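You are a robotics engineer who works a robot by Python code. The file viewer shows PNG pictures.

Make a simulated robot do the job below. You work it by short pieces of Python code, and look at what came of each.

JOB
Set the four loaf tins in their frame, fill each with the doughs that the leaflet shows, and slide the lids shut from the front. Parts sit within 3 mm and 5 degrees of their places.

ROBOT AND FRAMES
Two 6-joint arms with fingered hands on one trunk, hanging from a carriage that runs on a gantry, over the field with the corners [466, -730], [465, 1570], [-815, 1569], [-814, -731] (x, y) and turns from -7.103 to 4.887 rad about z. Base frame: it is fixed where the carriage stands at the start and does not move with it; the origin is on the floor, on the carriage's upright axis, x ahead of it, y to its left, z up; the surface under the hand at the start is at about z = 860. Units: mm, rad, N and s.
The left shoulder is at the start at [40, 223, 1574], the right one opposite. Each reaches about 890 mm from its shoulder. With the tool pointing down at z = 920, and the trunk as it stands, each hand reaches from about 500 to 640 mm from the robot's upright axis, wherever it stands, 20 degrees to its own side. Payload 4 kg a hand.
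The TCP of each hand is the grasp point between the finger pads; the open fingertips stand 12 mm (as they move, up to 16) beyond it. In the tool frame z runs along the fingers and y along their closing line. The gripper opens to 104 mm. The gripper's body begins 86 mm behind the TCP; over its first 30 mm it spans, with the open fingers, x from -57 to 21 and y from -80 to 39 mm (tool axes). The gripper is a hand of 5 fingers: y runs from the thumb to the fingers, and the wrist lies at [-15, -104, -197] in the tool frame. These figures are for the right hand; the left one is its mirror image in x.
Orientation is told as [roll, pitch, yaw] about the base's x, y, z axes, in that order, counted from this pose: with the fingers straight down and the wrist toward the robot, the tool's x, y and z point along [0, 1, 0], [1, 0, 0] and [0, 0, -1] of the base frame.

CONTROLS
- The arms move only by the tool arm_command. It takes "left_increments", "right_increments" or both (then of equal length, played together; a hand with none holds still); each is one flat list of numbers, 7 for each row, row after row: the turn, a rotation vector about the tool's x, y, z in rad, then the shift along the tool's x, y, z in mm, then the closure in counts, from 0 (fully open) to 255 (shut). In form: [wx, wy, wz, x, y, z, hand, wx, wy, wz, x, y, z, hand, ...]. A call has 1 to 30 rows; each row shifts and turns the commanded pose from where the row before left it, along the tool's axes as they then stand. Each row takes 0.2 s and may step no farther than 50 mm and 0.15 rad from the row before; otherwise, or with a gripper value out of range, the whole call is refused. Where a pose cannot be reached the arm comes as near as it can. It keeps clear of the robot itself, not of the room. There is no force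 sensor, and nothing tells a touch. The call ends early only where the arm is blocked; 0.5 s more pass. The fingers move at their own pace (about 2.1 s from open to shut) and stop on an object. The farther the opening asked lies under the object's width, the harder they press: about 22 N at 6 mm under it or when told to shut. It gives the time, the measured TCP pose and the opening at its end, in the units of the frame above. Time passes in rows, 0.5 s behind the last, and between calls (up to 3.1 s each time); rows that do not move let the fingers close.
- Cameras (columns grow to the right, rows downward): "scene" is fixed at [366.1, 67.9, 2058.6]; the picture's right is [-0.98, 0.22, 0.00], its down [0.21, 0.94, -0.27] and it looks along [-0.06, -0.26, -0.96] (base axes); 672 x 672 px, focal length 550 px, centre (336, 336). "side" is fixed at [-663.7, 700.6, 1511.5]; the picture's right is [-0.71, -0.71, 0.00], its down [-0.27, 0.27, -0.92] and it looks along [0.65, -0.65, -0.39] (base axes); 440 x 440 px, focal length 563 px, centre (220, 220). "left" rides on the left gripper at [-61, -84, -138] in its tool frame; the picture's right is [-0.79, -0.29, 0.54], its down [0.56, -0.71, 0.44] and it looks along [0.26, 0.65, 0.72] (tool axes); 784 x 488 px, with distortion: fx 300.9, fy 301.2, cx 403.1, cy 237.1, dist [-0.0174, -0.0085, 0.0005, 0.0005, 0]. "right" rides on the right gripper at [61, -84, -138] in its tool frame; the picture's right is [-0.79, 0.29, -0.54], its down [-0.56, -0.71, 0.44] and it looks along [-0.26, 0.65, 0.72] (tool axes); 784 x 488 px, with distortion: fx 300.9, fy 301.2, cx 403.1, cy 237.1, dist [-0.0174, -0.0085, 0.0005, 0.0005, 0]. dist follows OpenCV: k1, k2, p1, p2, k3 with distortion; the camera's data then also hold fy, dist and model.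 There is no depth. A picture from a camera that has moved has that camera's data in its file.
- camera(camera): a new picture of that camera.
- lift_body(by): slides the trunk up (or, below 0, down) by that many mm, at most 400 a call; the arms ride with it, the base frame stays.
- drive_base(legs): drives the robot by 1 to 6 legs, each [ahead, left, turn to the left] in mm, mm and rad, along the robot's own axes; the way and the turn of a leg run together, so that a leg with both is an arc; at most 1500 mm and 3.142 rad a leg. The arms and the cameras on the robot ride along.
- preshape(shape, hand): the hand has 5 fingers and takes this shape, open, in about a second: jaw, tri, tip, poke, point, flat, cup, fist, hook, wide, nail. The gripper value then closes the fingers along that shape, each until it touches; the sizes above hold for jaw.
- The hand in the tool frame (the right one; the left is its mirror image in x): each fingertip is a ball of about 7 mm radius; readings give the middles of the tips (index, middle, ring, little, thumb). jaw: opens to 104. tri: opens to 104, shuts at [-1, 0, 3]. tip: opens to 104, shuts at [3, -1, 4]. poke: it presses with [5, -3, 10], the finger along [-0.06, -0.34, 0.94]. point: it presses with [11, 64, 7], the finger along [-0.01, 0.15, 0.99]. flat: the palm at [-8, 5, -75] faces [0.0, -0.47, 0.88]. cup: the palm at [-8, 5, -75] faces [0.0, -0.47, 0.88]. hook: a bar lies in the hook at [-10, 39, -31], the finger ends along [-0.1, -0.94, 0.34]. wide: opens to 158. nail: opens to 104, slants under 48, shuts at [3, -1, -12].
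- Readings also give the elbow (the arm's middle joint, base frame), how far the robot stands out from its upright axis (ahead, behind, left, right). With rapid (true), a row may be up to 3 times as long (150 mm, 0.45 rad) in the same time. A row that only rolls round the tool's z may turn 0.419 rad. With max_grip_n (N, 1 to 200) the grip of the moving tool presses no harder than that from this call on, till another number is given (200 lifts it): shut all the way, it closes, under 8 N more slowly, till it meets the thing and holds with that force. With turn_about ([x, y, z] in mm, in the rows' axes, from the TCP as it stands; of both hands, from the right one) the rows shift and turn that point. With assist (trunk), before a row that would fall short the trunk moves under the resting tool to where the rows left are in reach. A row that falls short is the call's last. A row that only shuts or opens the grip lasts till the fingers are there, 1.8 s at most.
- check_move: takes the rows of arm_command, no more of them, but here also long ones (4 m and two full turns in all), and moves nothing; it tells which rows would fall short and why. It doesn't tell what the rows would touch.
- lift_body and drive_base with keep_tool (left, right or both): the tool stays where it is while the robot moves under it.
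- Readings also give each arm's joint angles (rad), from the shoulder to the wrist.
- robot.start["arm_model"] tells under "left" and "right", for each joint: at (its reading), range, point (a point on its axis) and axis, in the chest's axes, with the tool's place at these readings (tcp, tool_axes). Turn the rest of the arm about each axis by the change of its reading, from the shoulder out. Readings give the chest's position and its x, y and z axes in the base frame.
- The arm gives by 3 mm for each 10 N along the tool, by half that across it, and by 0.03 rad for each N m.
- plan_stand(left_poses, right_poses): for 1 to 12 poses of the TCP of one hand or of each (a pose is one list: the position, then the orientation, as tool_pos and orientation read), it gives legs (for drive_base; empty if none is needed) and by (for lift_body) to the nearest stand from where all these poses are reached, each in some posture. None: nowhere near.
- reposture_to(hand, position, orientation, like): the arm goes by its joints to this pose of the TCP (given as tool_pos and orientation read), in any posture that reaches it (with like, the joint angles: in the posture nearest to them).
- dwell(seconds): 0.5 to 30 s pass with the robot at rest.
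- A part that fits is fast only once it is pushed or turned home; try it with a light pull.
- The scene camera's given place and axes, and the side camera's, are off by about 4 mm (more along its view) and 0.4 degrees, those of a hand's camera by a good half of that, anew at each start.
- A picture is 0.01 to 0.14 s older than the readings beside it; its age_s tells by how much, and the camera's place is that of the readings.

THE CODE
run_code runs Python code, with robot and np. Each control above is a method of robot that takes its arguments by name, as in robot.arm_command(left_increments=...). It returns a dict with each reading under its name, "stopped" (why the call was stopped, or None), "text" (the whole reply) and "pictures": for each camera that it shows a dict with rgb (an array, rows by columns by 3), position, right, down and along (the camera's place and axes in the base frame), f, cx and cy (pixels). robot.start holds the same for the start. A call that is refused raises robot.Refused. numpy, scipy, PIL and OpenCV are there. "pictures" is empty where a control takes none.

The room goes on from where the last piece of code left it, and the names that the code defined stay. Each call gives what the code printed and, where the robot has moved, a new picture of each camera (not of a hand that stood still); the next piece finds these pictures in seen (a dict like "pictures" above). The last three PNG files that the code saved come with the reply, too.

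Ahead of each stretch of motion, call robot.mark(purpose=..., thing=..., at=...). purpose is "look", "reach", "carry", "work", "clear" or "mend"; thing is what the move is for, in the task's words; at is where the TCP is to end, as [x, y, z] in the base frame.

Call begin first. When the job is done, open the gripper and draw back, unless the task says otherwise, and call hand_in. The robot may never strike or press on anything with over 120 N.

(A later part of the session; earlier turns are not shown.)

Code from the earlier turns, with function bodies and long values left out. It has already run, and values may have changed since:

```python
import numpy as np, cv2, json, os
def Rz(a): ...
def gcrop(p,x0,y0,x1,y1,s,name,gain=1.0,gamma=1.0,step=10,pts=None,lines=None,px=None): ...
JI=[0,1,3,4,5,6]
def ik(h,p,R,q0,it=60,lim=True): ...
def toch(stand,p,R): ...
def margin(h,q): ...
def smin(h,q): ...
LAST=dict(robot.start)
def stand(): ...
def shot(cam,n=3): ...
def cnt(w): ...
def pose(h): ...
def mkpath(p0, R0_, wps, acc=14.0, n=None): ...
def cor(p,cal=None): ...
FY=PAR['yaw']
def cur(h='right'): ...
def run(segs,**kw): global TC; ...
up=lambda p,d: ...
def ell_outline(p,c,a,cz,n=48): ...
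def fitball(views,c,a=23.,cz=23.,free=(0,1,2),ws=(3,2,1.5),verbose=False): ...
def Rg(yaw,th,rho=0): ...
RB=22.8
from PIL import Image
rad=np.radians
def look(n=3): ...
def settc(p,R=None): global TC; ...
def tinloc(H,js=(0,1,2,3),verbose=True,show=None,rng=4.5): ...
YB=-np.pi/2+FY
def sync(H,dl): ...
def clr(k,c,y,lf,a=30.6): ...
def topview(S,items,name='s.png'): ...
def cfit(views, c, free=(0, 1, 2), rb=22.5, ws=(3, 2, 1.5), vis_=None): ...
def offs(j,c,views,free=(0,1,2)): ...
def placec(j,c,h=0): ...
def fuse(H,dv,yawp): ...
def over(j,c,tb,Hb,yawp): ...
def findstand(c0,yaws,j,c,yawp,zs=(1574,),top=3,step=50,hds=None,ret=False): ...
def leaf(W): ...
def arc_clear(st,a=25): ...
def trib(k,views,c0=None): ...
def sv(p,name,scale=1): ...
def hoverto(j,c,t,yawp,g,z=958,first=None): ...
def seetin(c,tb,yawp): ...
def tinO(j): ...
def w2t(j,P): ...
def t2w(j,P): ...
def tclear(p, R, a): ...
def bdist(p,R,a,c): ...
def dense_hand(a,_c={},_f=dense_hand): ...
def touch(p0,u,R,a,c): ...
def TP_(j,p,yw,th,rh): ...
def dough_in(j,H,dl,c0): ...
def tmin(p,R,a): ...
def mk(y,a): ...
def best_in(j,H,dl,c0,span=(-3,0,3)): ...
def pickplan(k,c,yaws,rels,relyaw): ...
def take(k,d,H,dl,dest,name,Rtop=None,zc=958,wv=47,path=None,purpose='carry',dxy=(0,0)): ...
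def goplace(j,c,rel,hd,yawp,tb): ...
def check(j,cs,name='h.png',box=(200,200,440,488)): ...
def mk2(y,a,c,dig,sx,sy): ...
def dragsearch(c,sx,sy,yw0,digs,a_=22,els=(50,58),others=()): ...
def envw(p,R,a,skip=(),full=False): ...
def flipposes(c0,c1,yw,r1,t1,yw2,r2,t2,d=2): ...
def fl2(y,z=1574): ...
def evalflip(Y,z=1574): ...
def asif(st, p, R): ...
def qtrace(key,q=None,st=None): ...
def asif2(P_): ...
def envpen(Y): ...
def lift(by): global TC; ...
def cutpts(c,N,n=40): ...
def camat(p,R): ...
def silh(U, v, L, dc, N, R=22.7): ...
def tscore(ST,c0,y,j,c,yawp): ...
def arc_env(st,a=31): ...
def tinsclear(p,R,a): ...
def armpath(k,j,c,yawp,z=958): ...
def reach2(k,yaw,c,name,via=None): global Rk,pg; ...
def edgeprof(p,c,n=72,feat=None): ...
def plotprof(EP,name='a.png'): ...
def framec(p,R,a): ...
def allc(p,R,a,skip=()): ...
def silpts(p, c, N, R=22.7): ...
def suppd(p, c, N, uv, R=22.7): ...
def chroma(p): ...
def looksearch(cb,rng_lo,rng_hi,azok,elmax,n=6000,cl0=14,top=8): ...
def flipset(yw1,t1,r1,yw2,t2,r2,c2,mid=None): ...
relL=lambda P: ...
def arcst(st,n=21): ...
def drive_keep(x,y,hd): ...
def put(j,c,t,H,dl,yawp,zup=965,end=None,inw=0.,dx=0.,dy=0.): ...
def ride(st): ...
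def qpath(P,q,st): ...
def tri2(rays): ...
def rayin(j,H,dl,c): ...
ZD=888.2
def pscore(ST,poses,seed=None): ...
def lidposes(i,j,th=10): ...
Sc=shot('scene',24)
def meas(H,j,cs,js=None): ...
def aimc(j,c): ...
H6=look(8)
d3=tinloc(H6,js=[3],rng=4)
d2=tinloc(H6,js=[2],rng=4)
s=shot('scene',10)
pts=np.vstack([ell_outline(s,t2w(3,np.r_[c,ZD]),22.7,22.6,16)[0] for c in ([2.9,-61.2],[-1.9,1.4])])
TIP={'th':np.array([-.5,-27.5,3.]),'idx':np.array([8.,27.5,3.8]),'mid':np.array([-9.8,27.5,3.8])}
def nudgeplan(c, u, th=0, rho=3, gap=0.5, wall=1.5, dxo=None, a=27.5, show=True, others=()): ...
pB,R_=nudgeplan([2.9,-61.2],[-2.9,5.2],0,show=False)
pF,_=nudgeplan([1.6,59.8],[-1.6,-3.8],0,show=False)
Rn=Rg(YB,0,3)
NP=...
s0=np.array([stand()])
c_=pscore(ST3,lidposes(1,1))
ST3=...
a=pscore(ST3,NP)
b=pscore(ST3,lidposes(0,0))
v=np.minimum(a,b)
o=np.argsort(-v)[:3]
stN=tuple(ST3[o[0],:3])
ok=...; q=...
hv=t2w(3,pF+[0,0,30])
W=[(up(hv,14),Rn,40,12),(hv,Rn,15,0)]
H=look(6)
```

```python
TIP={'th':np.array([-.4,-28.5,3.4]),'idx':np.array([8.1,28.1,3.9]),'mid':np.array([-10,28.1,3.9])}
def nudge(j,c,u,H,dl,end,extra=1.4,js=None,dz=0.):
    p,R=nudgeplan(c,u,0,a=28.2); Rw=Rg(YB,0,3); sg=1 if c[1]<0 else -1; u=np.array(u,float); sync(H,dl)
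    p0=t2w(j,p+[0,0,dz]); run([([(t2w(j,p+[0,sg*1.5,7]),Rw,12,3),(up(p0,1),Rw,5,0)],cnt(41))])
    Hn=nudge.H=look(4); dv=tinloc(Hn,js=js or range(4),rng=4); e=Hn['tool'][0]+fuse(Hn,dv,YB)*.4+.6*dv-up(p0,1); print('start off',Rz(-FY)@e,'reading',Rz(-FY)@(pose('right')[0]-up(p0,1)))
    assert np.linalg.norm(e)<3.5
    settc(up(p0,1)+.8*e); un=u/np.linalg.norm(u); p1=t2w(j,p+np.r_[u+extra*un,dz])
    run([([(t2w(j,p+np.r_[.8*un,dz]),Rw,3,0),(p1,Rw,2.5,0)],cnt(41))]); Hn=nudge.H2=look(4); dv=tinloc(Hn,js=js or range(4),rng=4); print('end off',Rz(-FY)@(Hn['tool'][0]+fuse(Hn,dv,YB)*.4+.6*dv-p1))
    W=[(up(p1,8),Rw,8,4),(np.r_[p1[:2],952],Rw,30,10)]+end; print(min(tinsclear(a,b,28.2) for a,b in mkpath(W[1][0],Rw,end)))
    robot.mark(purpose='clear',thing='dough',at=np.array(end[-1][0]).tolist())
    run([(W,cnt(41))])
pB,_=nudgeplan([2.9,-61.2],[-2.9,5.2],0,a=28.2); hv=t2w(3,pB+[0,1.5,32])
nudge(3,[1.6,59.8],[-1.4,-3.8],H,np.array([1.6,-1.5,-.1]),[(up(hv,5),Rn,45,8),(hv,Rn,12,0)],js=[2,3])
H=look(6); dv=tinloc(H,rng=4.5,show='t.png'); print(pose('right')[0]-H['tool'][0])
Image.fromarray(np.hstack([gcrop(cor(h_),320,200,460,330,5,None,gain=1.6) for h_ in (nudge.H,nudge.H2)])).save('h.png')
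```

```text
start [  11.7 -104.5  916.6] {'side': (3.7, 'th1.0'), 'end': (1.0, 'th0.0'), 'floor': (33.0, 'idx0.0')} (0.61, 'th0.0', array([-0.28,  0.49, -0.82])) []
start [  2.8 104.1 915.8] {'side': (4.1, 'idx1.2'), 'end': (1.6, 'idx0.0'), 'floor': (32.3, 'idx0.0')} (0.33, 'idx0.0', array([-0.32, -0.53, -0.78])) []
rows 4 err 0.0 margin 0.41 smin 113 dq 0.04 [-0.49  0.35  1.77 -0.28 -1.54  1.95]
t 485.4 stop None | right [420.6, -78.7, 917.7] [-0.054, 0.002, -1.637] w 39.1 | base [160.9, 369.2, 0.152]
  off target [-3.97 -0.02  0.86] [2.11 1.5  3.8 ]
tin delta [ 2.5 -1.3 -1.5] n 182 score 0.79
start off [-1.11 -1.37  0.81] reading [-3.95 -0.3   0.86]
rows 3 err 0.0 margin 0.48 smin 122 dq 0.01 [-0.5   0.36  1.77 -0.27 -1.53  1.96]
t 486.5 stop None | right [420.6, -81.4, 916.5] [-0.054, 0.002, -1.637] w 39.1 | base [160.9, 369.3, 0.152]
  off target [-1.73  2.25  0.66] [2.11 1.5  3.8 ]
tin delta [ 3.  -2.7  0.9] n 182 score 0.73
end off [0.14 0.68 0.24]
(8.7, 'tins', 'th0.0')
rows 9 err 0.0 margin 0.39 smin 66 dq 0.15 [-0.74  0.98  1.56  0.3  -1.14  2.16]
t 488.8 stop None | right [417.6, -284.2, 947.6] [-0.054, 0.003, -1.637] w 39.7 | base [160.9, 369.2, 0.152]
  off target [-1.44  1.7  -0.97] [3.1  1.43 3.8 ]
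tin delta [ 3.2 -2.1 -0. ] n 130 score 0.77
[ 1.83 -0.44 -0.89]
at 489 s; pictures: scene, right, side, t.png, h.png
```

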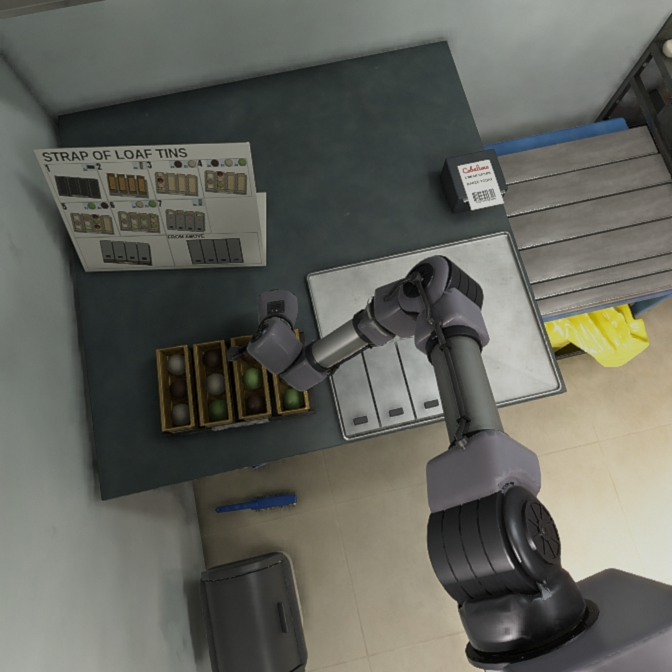

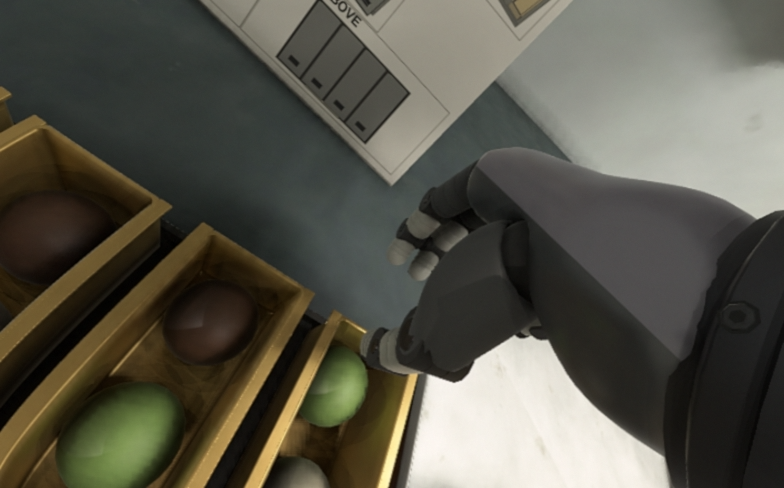

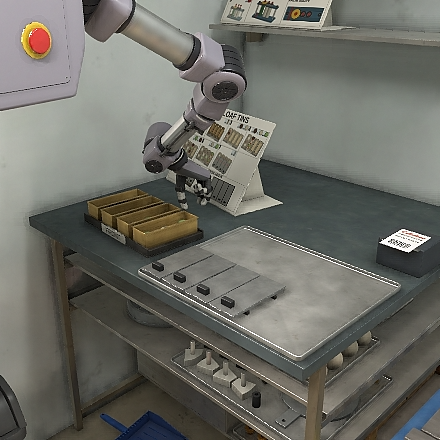

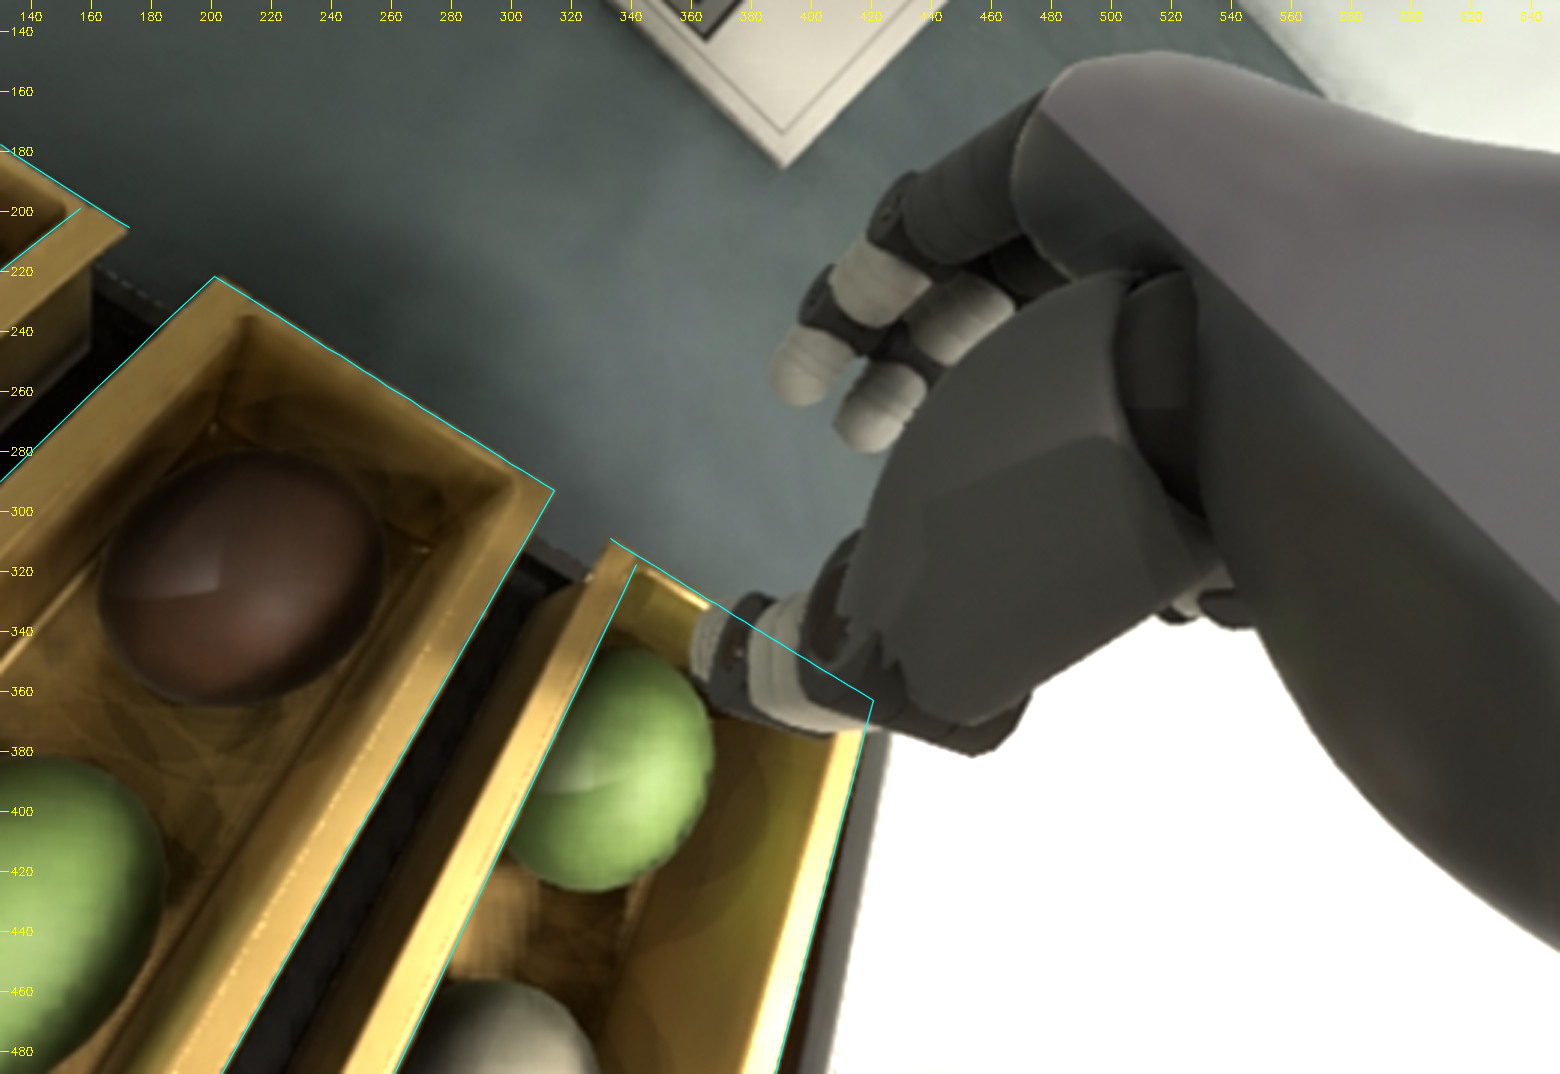

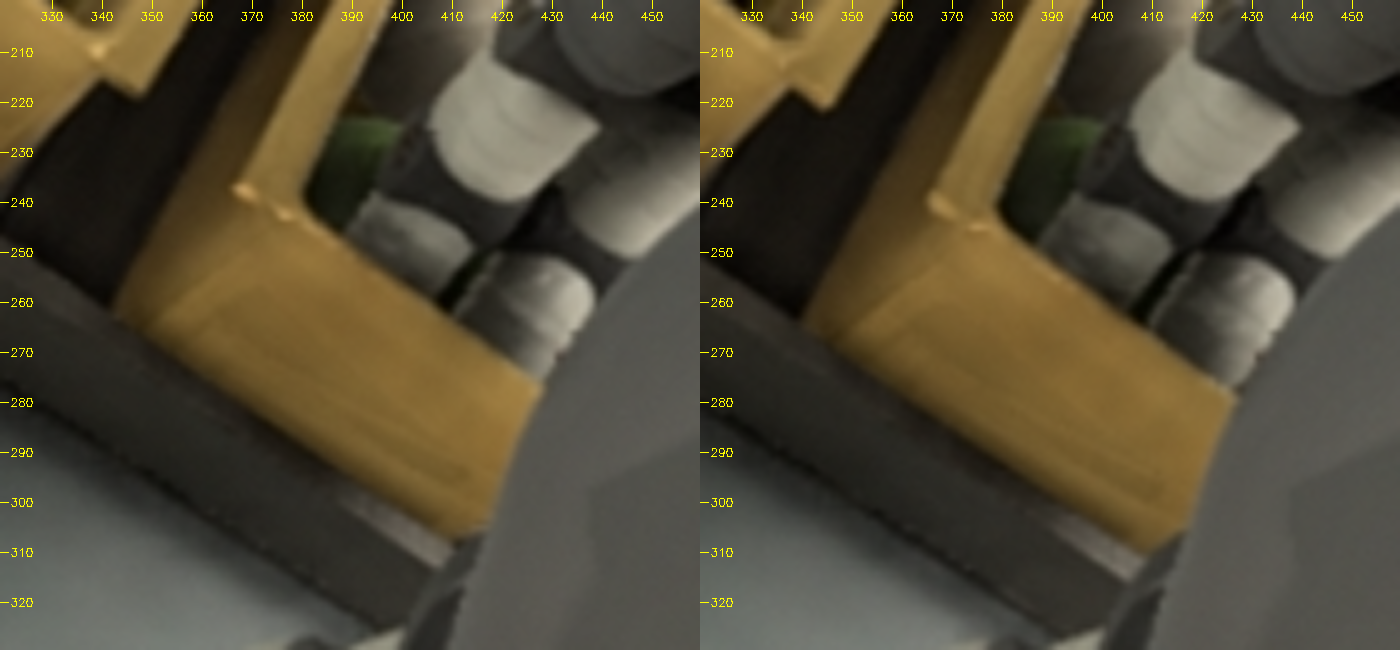

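```python
H7=H; s=shot('scene',12)
pts=ell_outline(s,t2w(3,np.r_[1.6,55.3,ZD]),22.7,22.6,16)[0]
Image.fromarray(np.hstack([gcrop(cor(s_),272,378,315,420,16,None,pts=pts,gain=2) for s_ in (Sc,s)])).save('a.png')
dv=tinloc(H7,js=[2,3],rng=4.5); d2=tinloc(H7,js=[2],rng=4.5); o=[]
for j,c,d_ in ((3,[2.9,-61.2],dv),(2,[1,-59.5],d2),(2,[1.3,.3],d2),(1,[2,-59],tinloc(H7,js=[1,2],rng=4.5))):
    x,v=best_in(j,H7,d_,np.r_[c,ZD],span=(-1.5,0,1.5)); print(j,x,v); o.append(ell_outline(H7,t2w(j,x)-d_,22.7,22.6,24)[0])
gcrop(cor(H7),0,170,400,488,4,'h.png',pts=np.vstack(o),gain=2,step=20)
```

```text
tin delta [ 3.4 -1.6  0.3] n 93 score 0.82
tin delta [ 3.4 -1.8 -0. ] n 62 score 0.84
tin delta [ 3.3 -2.3 -0.4] n 99 score 0.77
3 [  2.09 -60.14 888.2 ] 6
2 [  0.95 -58.04 888.2 ] 8
2 [  1.47   0.23 888.2 ] 5
1 [  2.16 -57.49 888.2 ] 6
at 489 s; pictures: a.png, h.png
```

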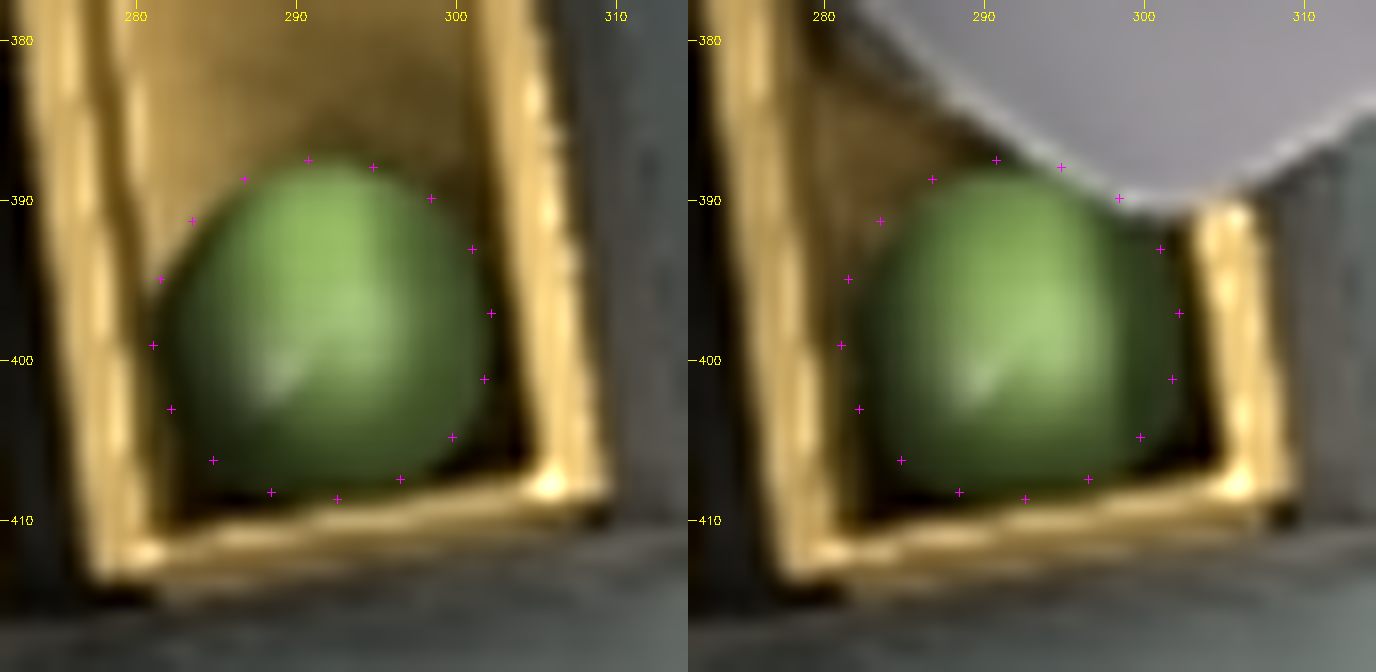

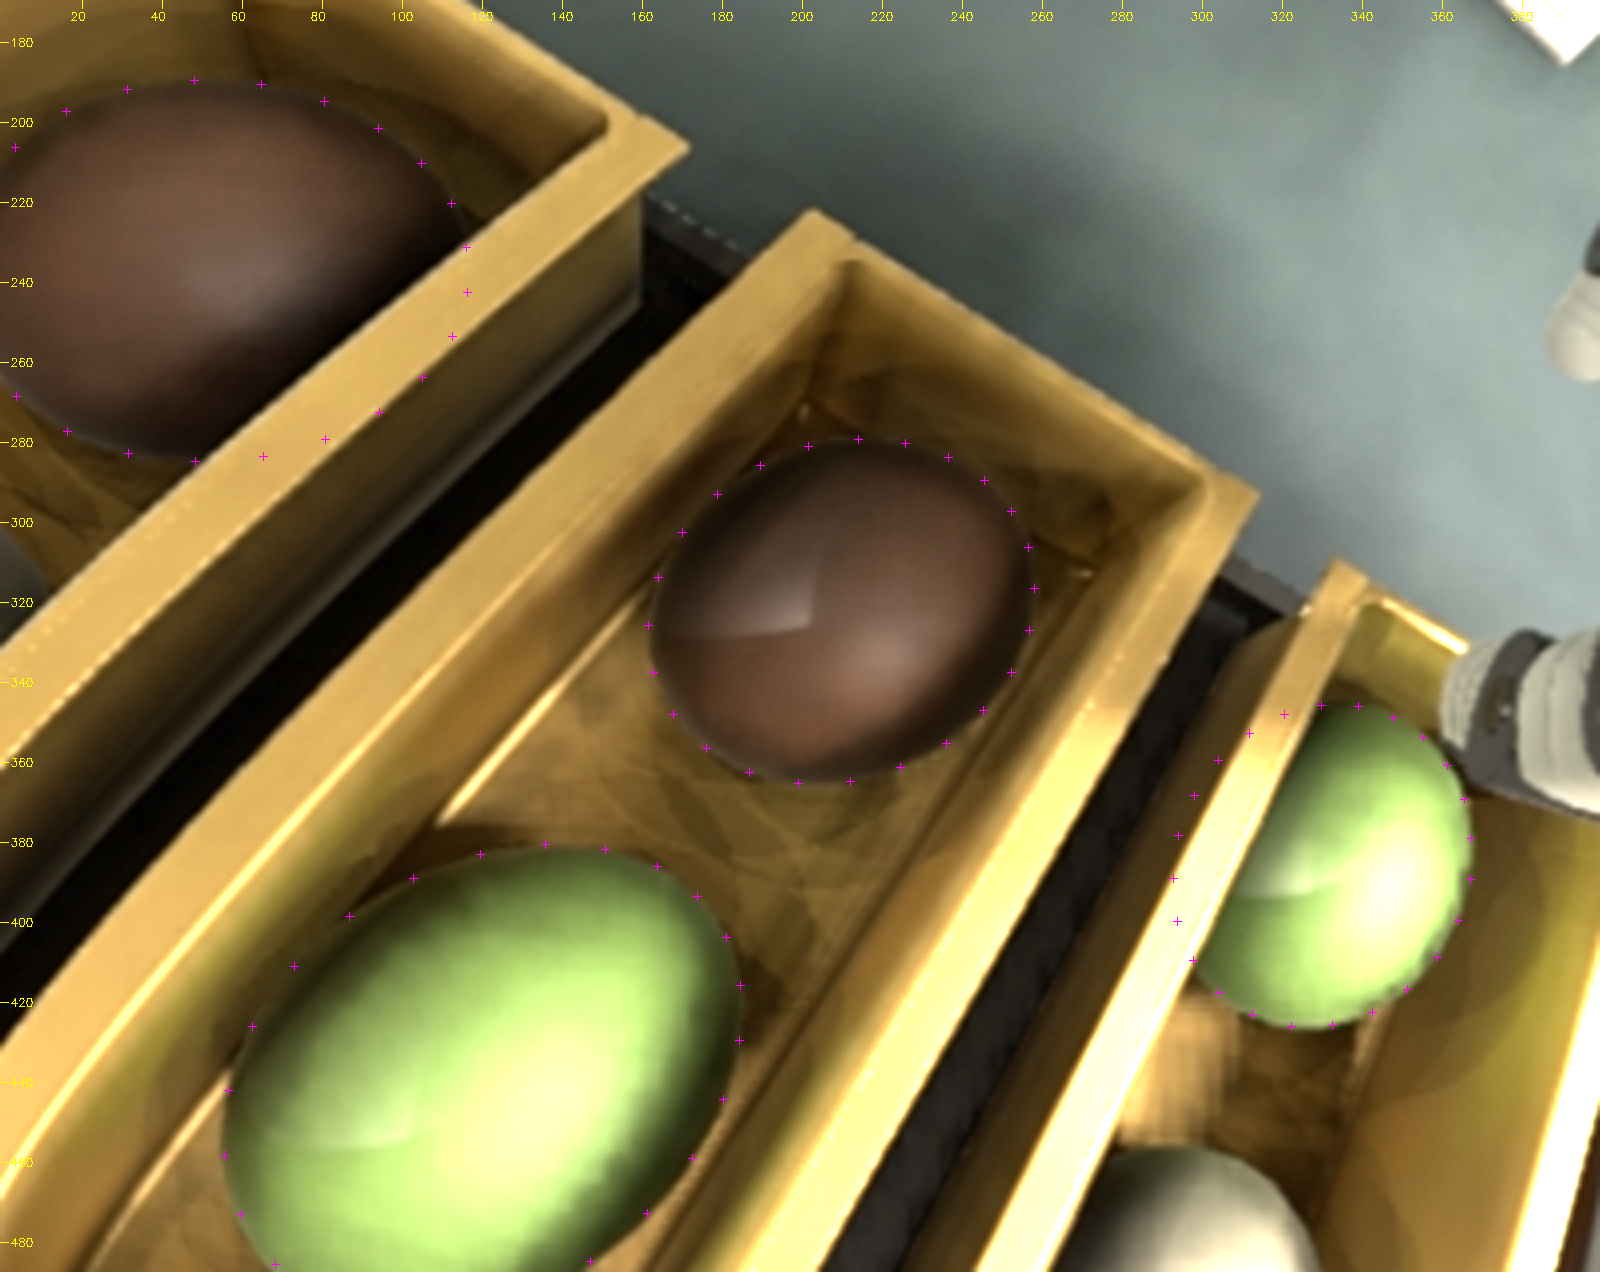

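```python
ZD=888.8
pB,_=nudgeplan([1,-58.3],[-1,2.6],0,a=28.2); hv=t2w(2,pB+[0,1.5,32])
robot.mark(purpose='mend',thing='green dough, back of the fourth tin',at=t2w(3,nudgeplan([2.4,-60.4],[-2.4,4.4],0,a=28.2,show=False)[0]).tolist())
nudge(3,[2.4,-60.4],[-2.4,4.4],H7,np.array([3.1,-1.7,0]),[(up(hv,4),Rn,45,8),(hv,Rn,12,0)],js=[2,3])
H8=look(6); dv=tinloc(H8,rng=4.5); print(pose('right')[0]-H8['tool'][0])
o=[]
for j,c,js in ((2,[1,-58.5],[1,2]),(1,[2,-58],[1]),(1,[0,-1],[1]),(0,[0,-56],[0,1])):
    d_=tinloc(H8,js=js,rng=4.5); x,v=best_in(j,H8,d_,np.r_[c,ZD],span=(-1.5,0,1.5)); print(j,x,v); o.append(ell_outline(H8,t2w(j,x)-d_,22.7,22.6,24)[0])
gcrop(cor(H8),0,170,600,488,2.6,'h.png',pts=np.vstack(o),gain=2,step=20)
Image.fromarray(np.hstack([gcrop(cor(h_),270,270,420,420,5,None,gain=1.6) for h_ in (nudge.H,nudge.H2)])).save('a.png')
```

```text
start [   8.4 -104.5  915.7] {'side': (6.9, 'th1.0'), 'end': (1.0, 'th0.0'), 'floor': (32.1, 'idx0.0')} (0.61, 'th0.0', array([-0.24,  0.59, -0.77])) []
start [  11.5 -104.5  916.6] {'side': (3.9, 'th1.0'), 'end': (1.0, 'th0.0'), 'floor': (33.1, 'idx0.0')} (0.62, 'th0.0', array([-0.29,  0.52, -0.8 ])) []
rows 4 err 0.0 margin 0.46 smin 78 dq 0.05 [-0.6   0.84  1.43  0.2  -1.12  2.04]
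t 489.8 stop None | right [418.1, -286.1, 917.1] [-0.054, 0.003, -1.637] w 39.7 | base [160.9, 369.2, 0.152]
  off target [-0.59  1.28 -0.49] [3.1  1.43 3.8 ]
tin delta [ 1.6 -2.1  1.9] n 79 score 0.82
start off [0.39 0.18 0.6 ] reading [-0.68  1.23 -0.49]
rows 3 err 0.0 margin 0.54 smin 93 dq 0.01 [-0.61  0.84  1.45  0.19 -1.13  2.06]
t 490.8 stop None | right [416.0, -279.5, 916.7] [-0.054, 0.002, -1.637] w 42.3 | base [160.9, 369.3, 0.152]
  off target [-0.02  2.05  0.11] [2.11 1.5  3.8 ]
tin delta [ 1.  -1.4  0.6] n 80 score 0.87
end off [ 0.5  -0.    0.24]
(7.8, 'tins', 'th0.0')
rows 6 err 0.0 margin 0.43 smin 73 dq 0.16 [-0.36  0.84  1.35  0.23 -1.24  1.88]
t 492.4 stop None | right [494.2, -292.9, 947.2] [-0.052, -0.001, -1.642] w 40.0 | base [160.9, 369.3, 0.152]
  off target [-1.    0.54 -0.48] [-1.02 -0.29 -1.2 ]
tin delta [ 0.9 -2.7  0.3] n 159 score 0.76
[-0.48 -0.94  0.13]
tin delta [ 1.  -2.5  0.4] n 90 score 0.86
2 [  0.23 -58.51 888.8 ] 7
tin delta [ 1.  -2.6  0.4] n 60 score 0.89
1 [  1.75 -57.53 888.8 ] 9
tin delta [ 1.  -2.6  0.4] n 60 score 0.89
1 [  0.39  -1.8  888.8 ] 4
tin delta [ 1.  -2.9 -0.1] n 97 score 0.84
0 [ -0.25 -56.39 888.8 ] 6
at 492 s; pictures: scene, right, side, h.png, a.png
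```

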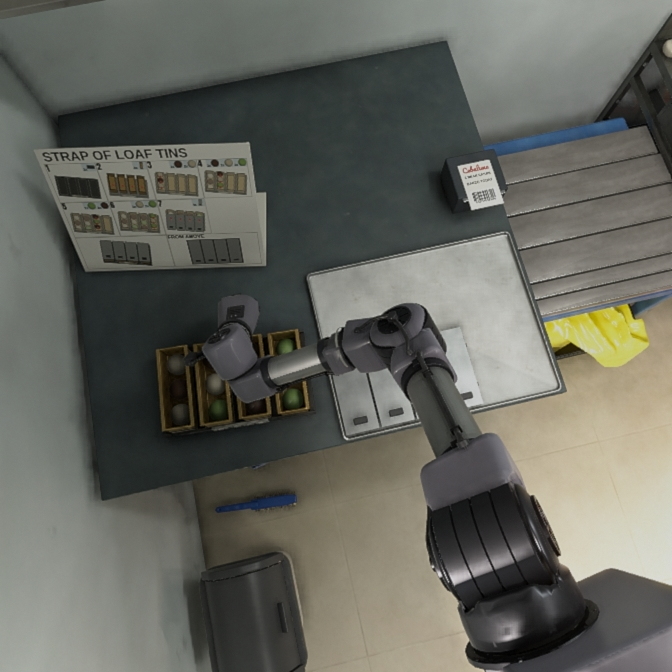

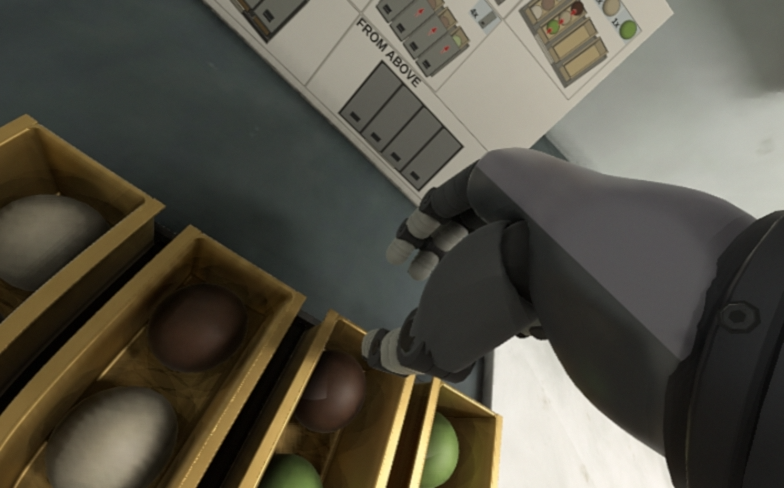

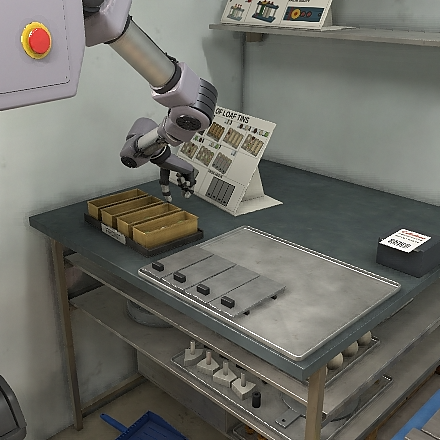

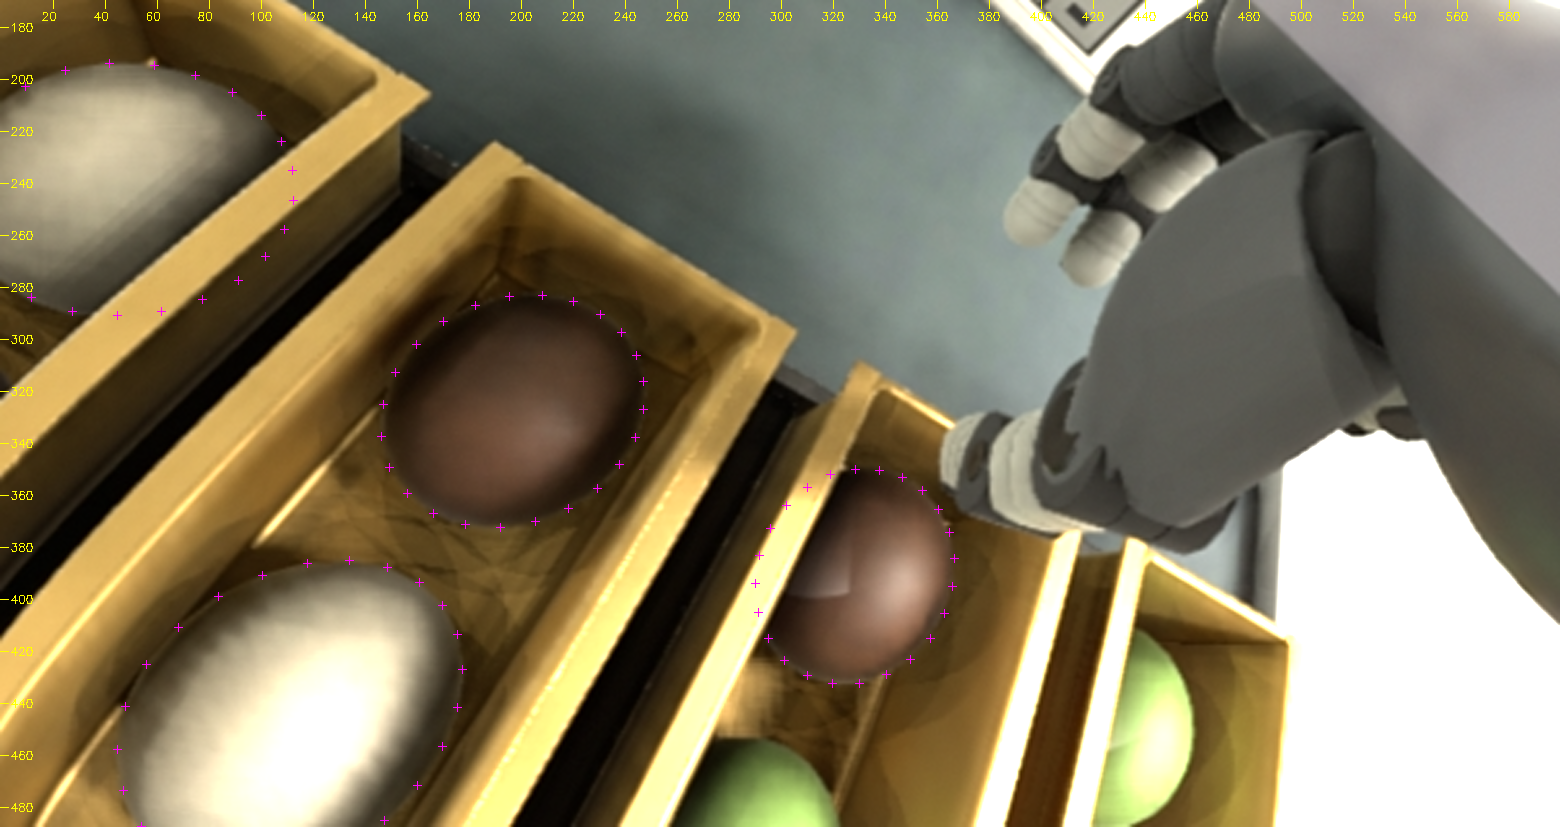

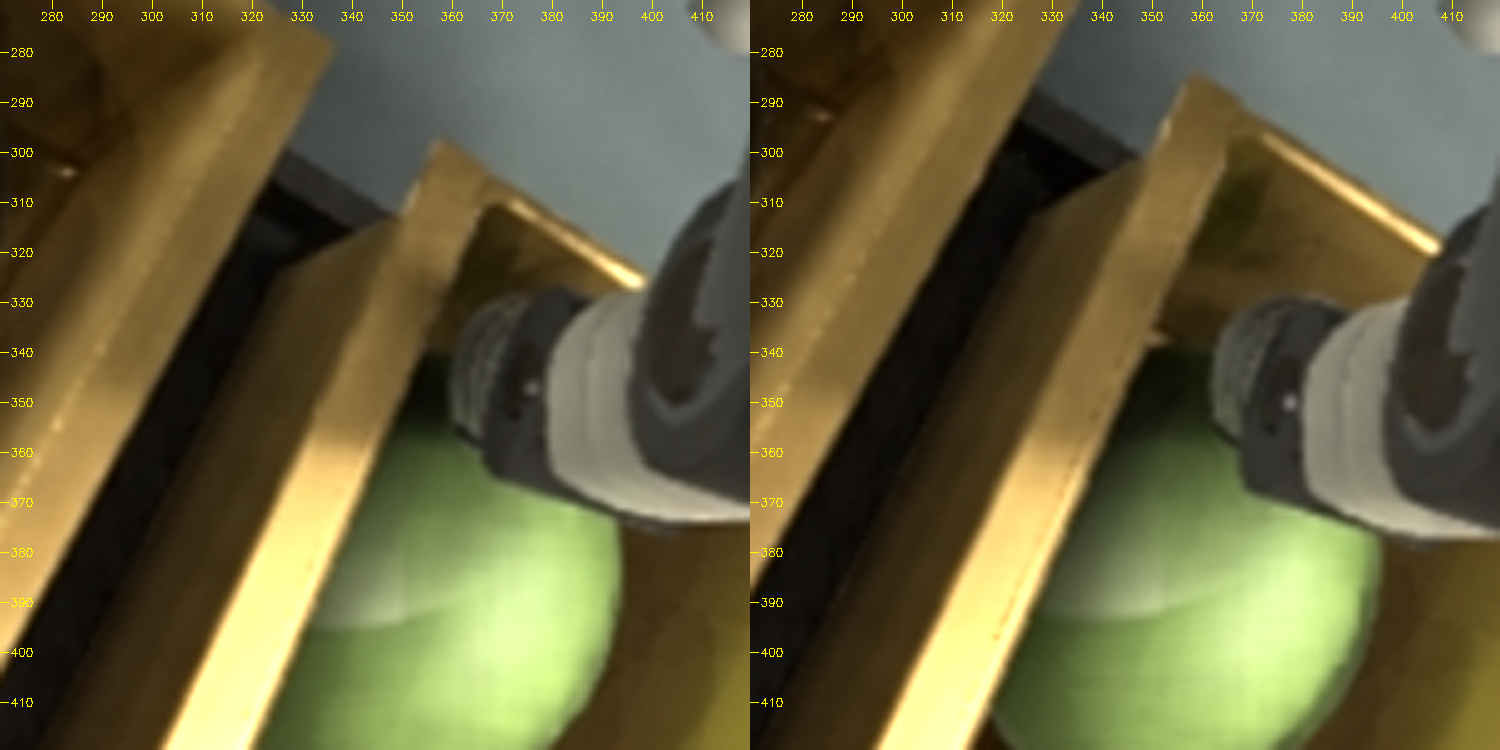

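```python
s=shot('scene',12)
pts=ell_outline(s,t2w(3,np.r_[.4,-55,888.2]),22.7,22.6,16)[0]
Image.fromarray(np.hstack([gcrop(cor(s_),265,325,308,367,16,None,pts=pts,gain=2) for s_ in (Sc,s)])).save('b.png')
d_=tinloc(H8,js=[2,3],rng=4.5); print(best_in(3,H8,d_,np.r_[0,-55,ZD],span=(-1.5,0,1.5)))
d_=tinloc(nudge.H2,js=[2,3],rng=4.5); print(best_in(3,nudge.H2,d_,np.r_[0,-55,ZD],span=(-1.5,0,1.5)))
_run0=run
def run(segs,**kw):
    if not kw.get('dry'): kw.setdefault('max_grip_n',MG)
    return _run0(segs,**kw)
MG=200
pB,_=nudgeplan([1.9,-57.7],[-1.8,1.9],0,a=28.2,dxo=9); hv=t2w(1,pB+[0,1.5,32])
robot.mark(purpose='mend',thing='brown dough, back of the third tin',at=t2w(2,nudgeplan([.7,-58.4],[-.6,2.5],0,a=28.2,show=False)[0]).tolist())
nudge(2,[.7,-58.4],[-.6,2.5],H8,np.array([1.1,-2.4,.4]),[(up(hv,4),Rn,45,8),(hv,Rn,12,0)],js=[1,2],extra=1.2)
H9=look(6); dv=tinloc(H9,rng=4.5); print(pose('right')[0]-H9['tool'][0])
o=[]
for j,c,js in ((2,[0,-56],[1,2]),(1,[2,-58],[0,1]),(0,[0,-56],[0]),(0,[0,0],[0])):
    d_=tinloc(H9,js=js,rng=4.5); x,v=best_in(j,H9,d_,np.r_[c,ZD],span=(-1.5,0,1.5)); print(j,x,v); o.append(ell_outline(H9,t2w(j,x)-d_,22.7,22.6,24)[0])
gcrop(cor(H9),0,170,600,488,2.6,'h.png',pts=np.vstack(o),gain=2,step=20)
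d_=tinloc(nudge.H2,js=[1,2],rng=4.5); print(best_in(2,nudge.H2,d_,np.r_[0,-56,ZD],span=(-1.5,0,1.5)))
Image.fromarray(np.hstack([gcrop(cor(h_),270,270,420,420,5,None,gain=2) for h_ in (nudge.H,nudge.H2)])).save('a.png')
```

```text
tin delta [ 1.6 -2.   1.7] n 62 score 0.69
(array([ -1.35, -56.05, 888.8 ]), 8)
tin delta [ 1.  -1.4  0.6] n 80 score 0.87
(array([ -0.43, -55.26, 888.8 ]), 5)
start [  11.5 -104.5  914.4] {'side': (3.7, 'th1.1'), 'end': (1.0, 'th0.0'), 'floor': (30.9, 'idx0.0')} (0.64, 'th0.0', array([-0.31,  0.61, -0.73])) []
start [   5.5 -104.5  916.3] {'side': (9.9, 'th1.0'), 'end': (1.0, 'th0.0'), 'floor': (32.8, 'idx0.0')} (0.58, 'th0.0', array([-0.15,  0.59, -0.8 ])) []
rows 4 err 0.0 margin 0.79 smin 89 dq 0.05 [-0.28  0.76  1.22  0.15 -1.17  1.83]
t 493.6 stop None | right [490.2, -292.6, 918.1] [-0.048, -0.004, -1.643] w 40.0 | base [160.9, 369.2, 0.152]
  off target [-2.02  2.14  0.75] [-4.3  -4.06 -2.19]
tin delta [ 1.5 -2.9  0.7] n 79 score 0.86
start off [-0.22  0.03  0.51] reading [-2.16  1.99  0.75]
rows 2 err 0.0 margin 0.84 smin 93 dq 0.02 [-0.29  0.75  1.23  0.15 -1.17  1.84]
t 494.5 stop None | right [489.7, -289.5, 917.4] [-0.048, -0.004, -1.643] w 41.1 | base [160.9, 369.2, 0.152]
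  off target [-1.9   1.52  1.05] [-4.3  -4.06 -2.19]
tin delta [ 2.8 -2.   0.5] n 78 score 0.85
end off [ 0.1  -0.98  0.76]
(6.6, 'tins', 'th0.0')
rows 6 err 0.0 margin 0.75 smin 78 dq 0.17 [ 0.06  0.7   1.    0.07 -1.22  1.64]
t 496.1 stop None | right [575.5, -296.4, 946.7] [-0.051, 0.001, -1.641] w 42.3 | base [160.9, 369.3, 0.152]
  off target [-2.75  1.96  0.25] [ 0.9  -1.43 -0.2 ]
tin delta [ 2.9 -2.4  0.9] n 153 score 0.75
[ 1.   -0.01  1.13]
tin delta [ 3.  -2.6  0.9] n 61 score 0.78
2 [ -0.27 -57.4  888.8 ] 9
tin delta [ 2.9 -2.5  0.9] n 91 score 0.83
1 [  0.83 -57.78 888.8 ] 6
tin delta [ 2.9 -2.5  0.9] n 61 score 0.84
0 [ -0.32 -56.09 888.8 ] 9
tin delta [ 2.9 -2.5  0.9] n 61 score 0.84
0 [ -0.43  -1.01 888.8 ] 7
tin delta [ 2.8 -2.   0.5] n 78 score 0.85
(array([  0.09, -57.03, 888.8 ]), 5)
at 496 s; pictures: scene, right, side, b.png, h.png, a.png
```

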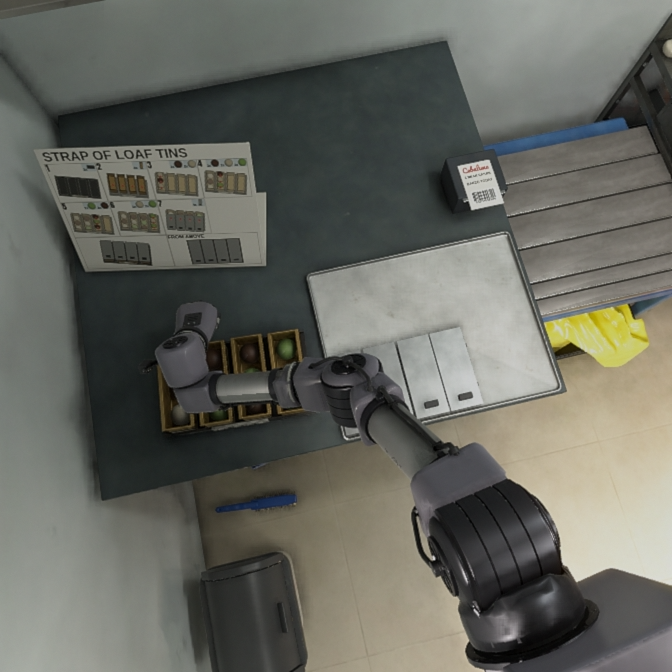

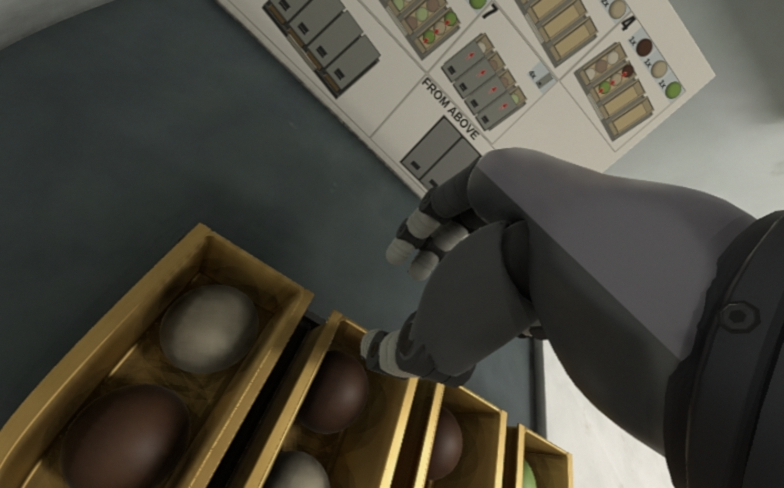

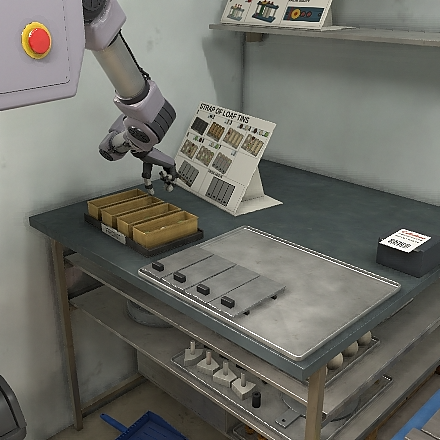

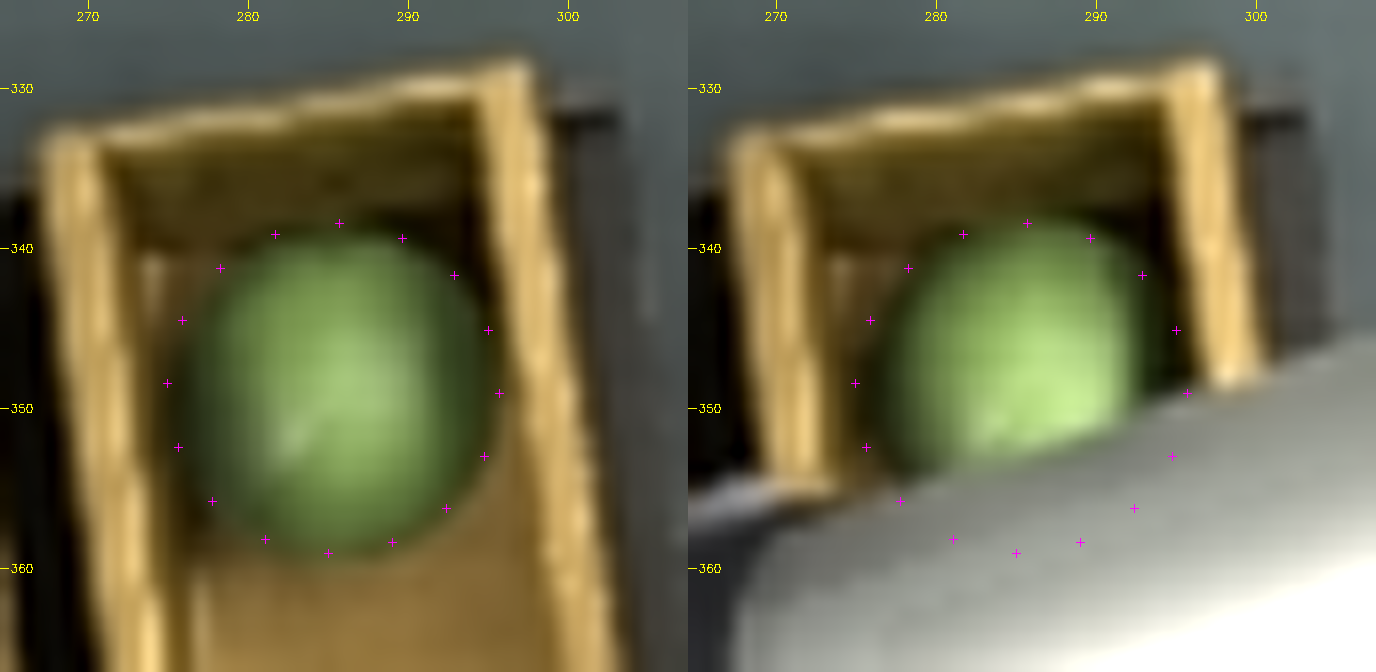

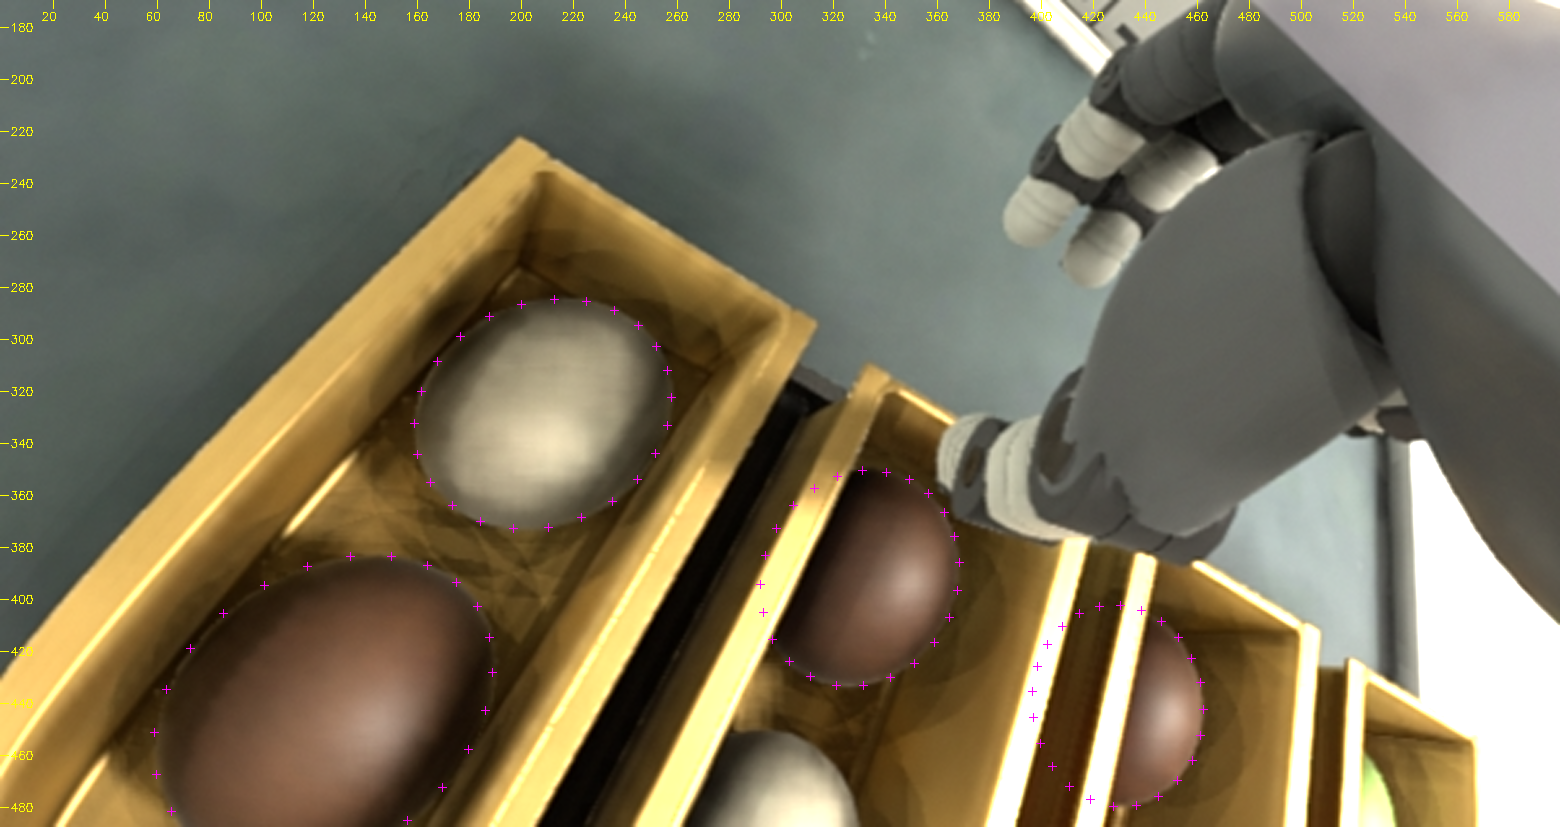

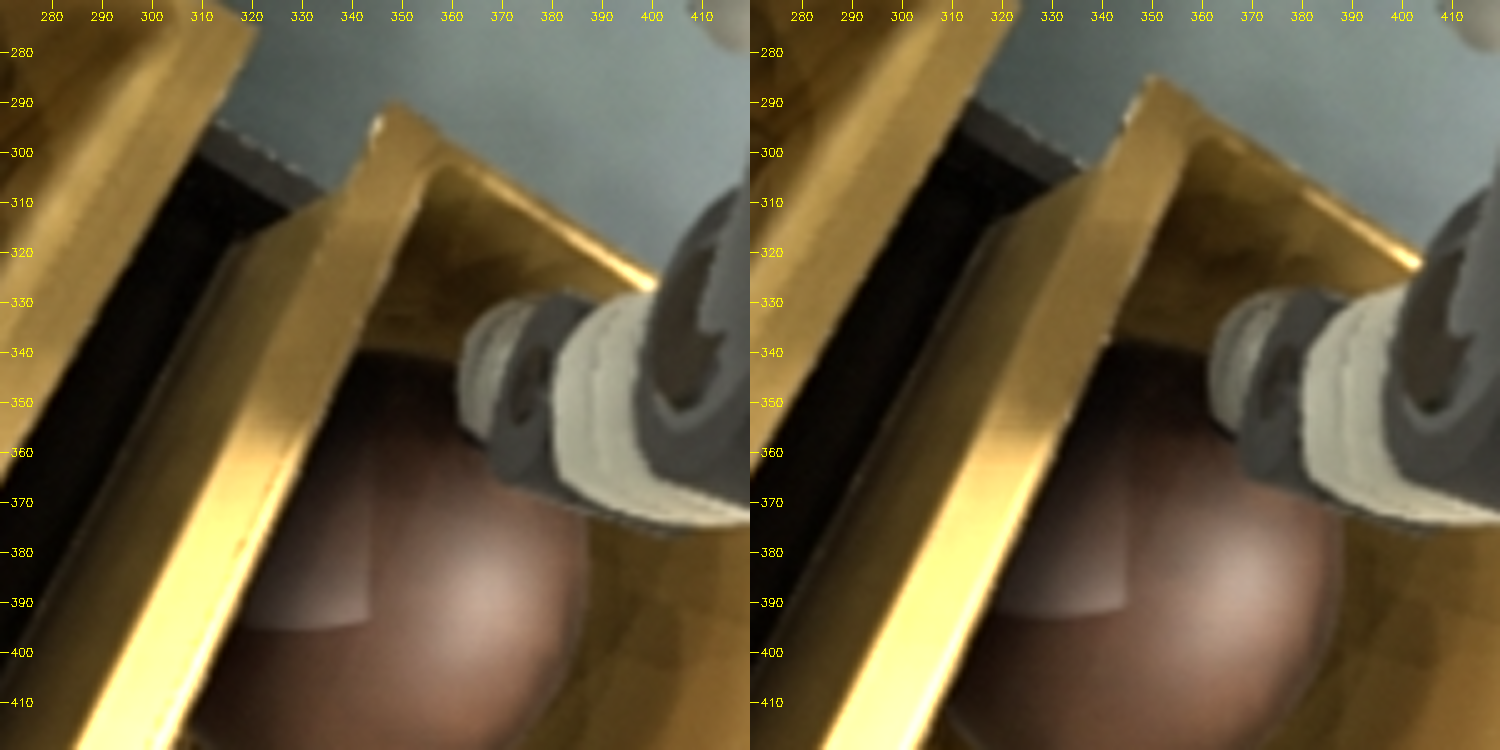

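```python
Hq=look(12)
gcrop(cor(Hq),425,20,570,140,10,'a.png',gain=1.3,step=20)
gcrop(cor(Hq),250,0,400,110,10,'b.png',gain=1.5,step=20)
```

```text
at 496 s; pictures: a.png, b.png
```

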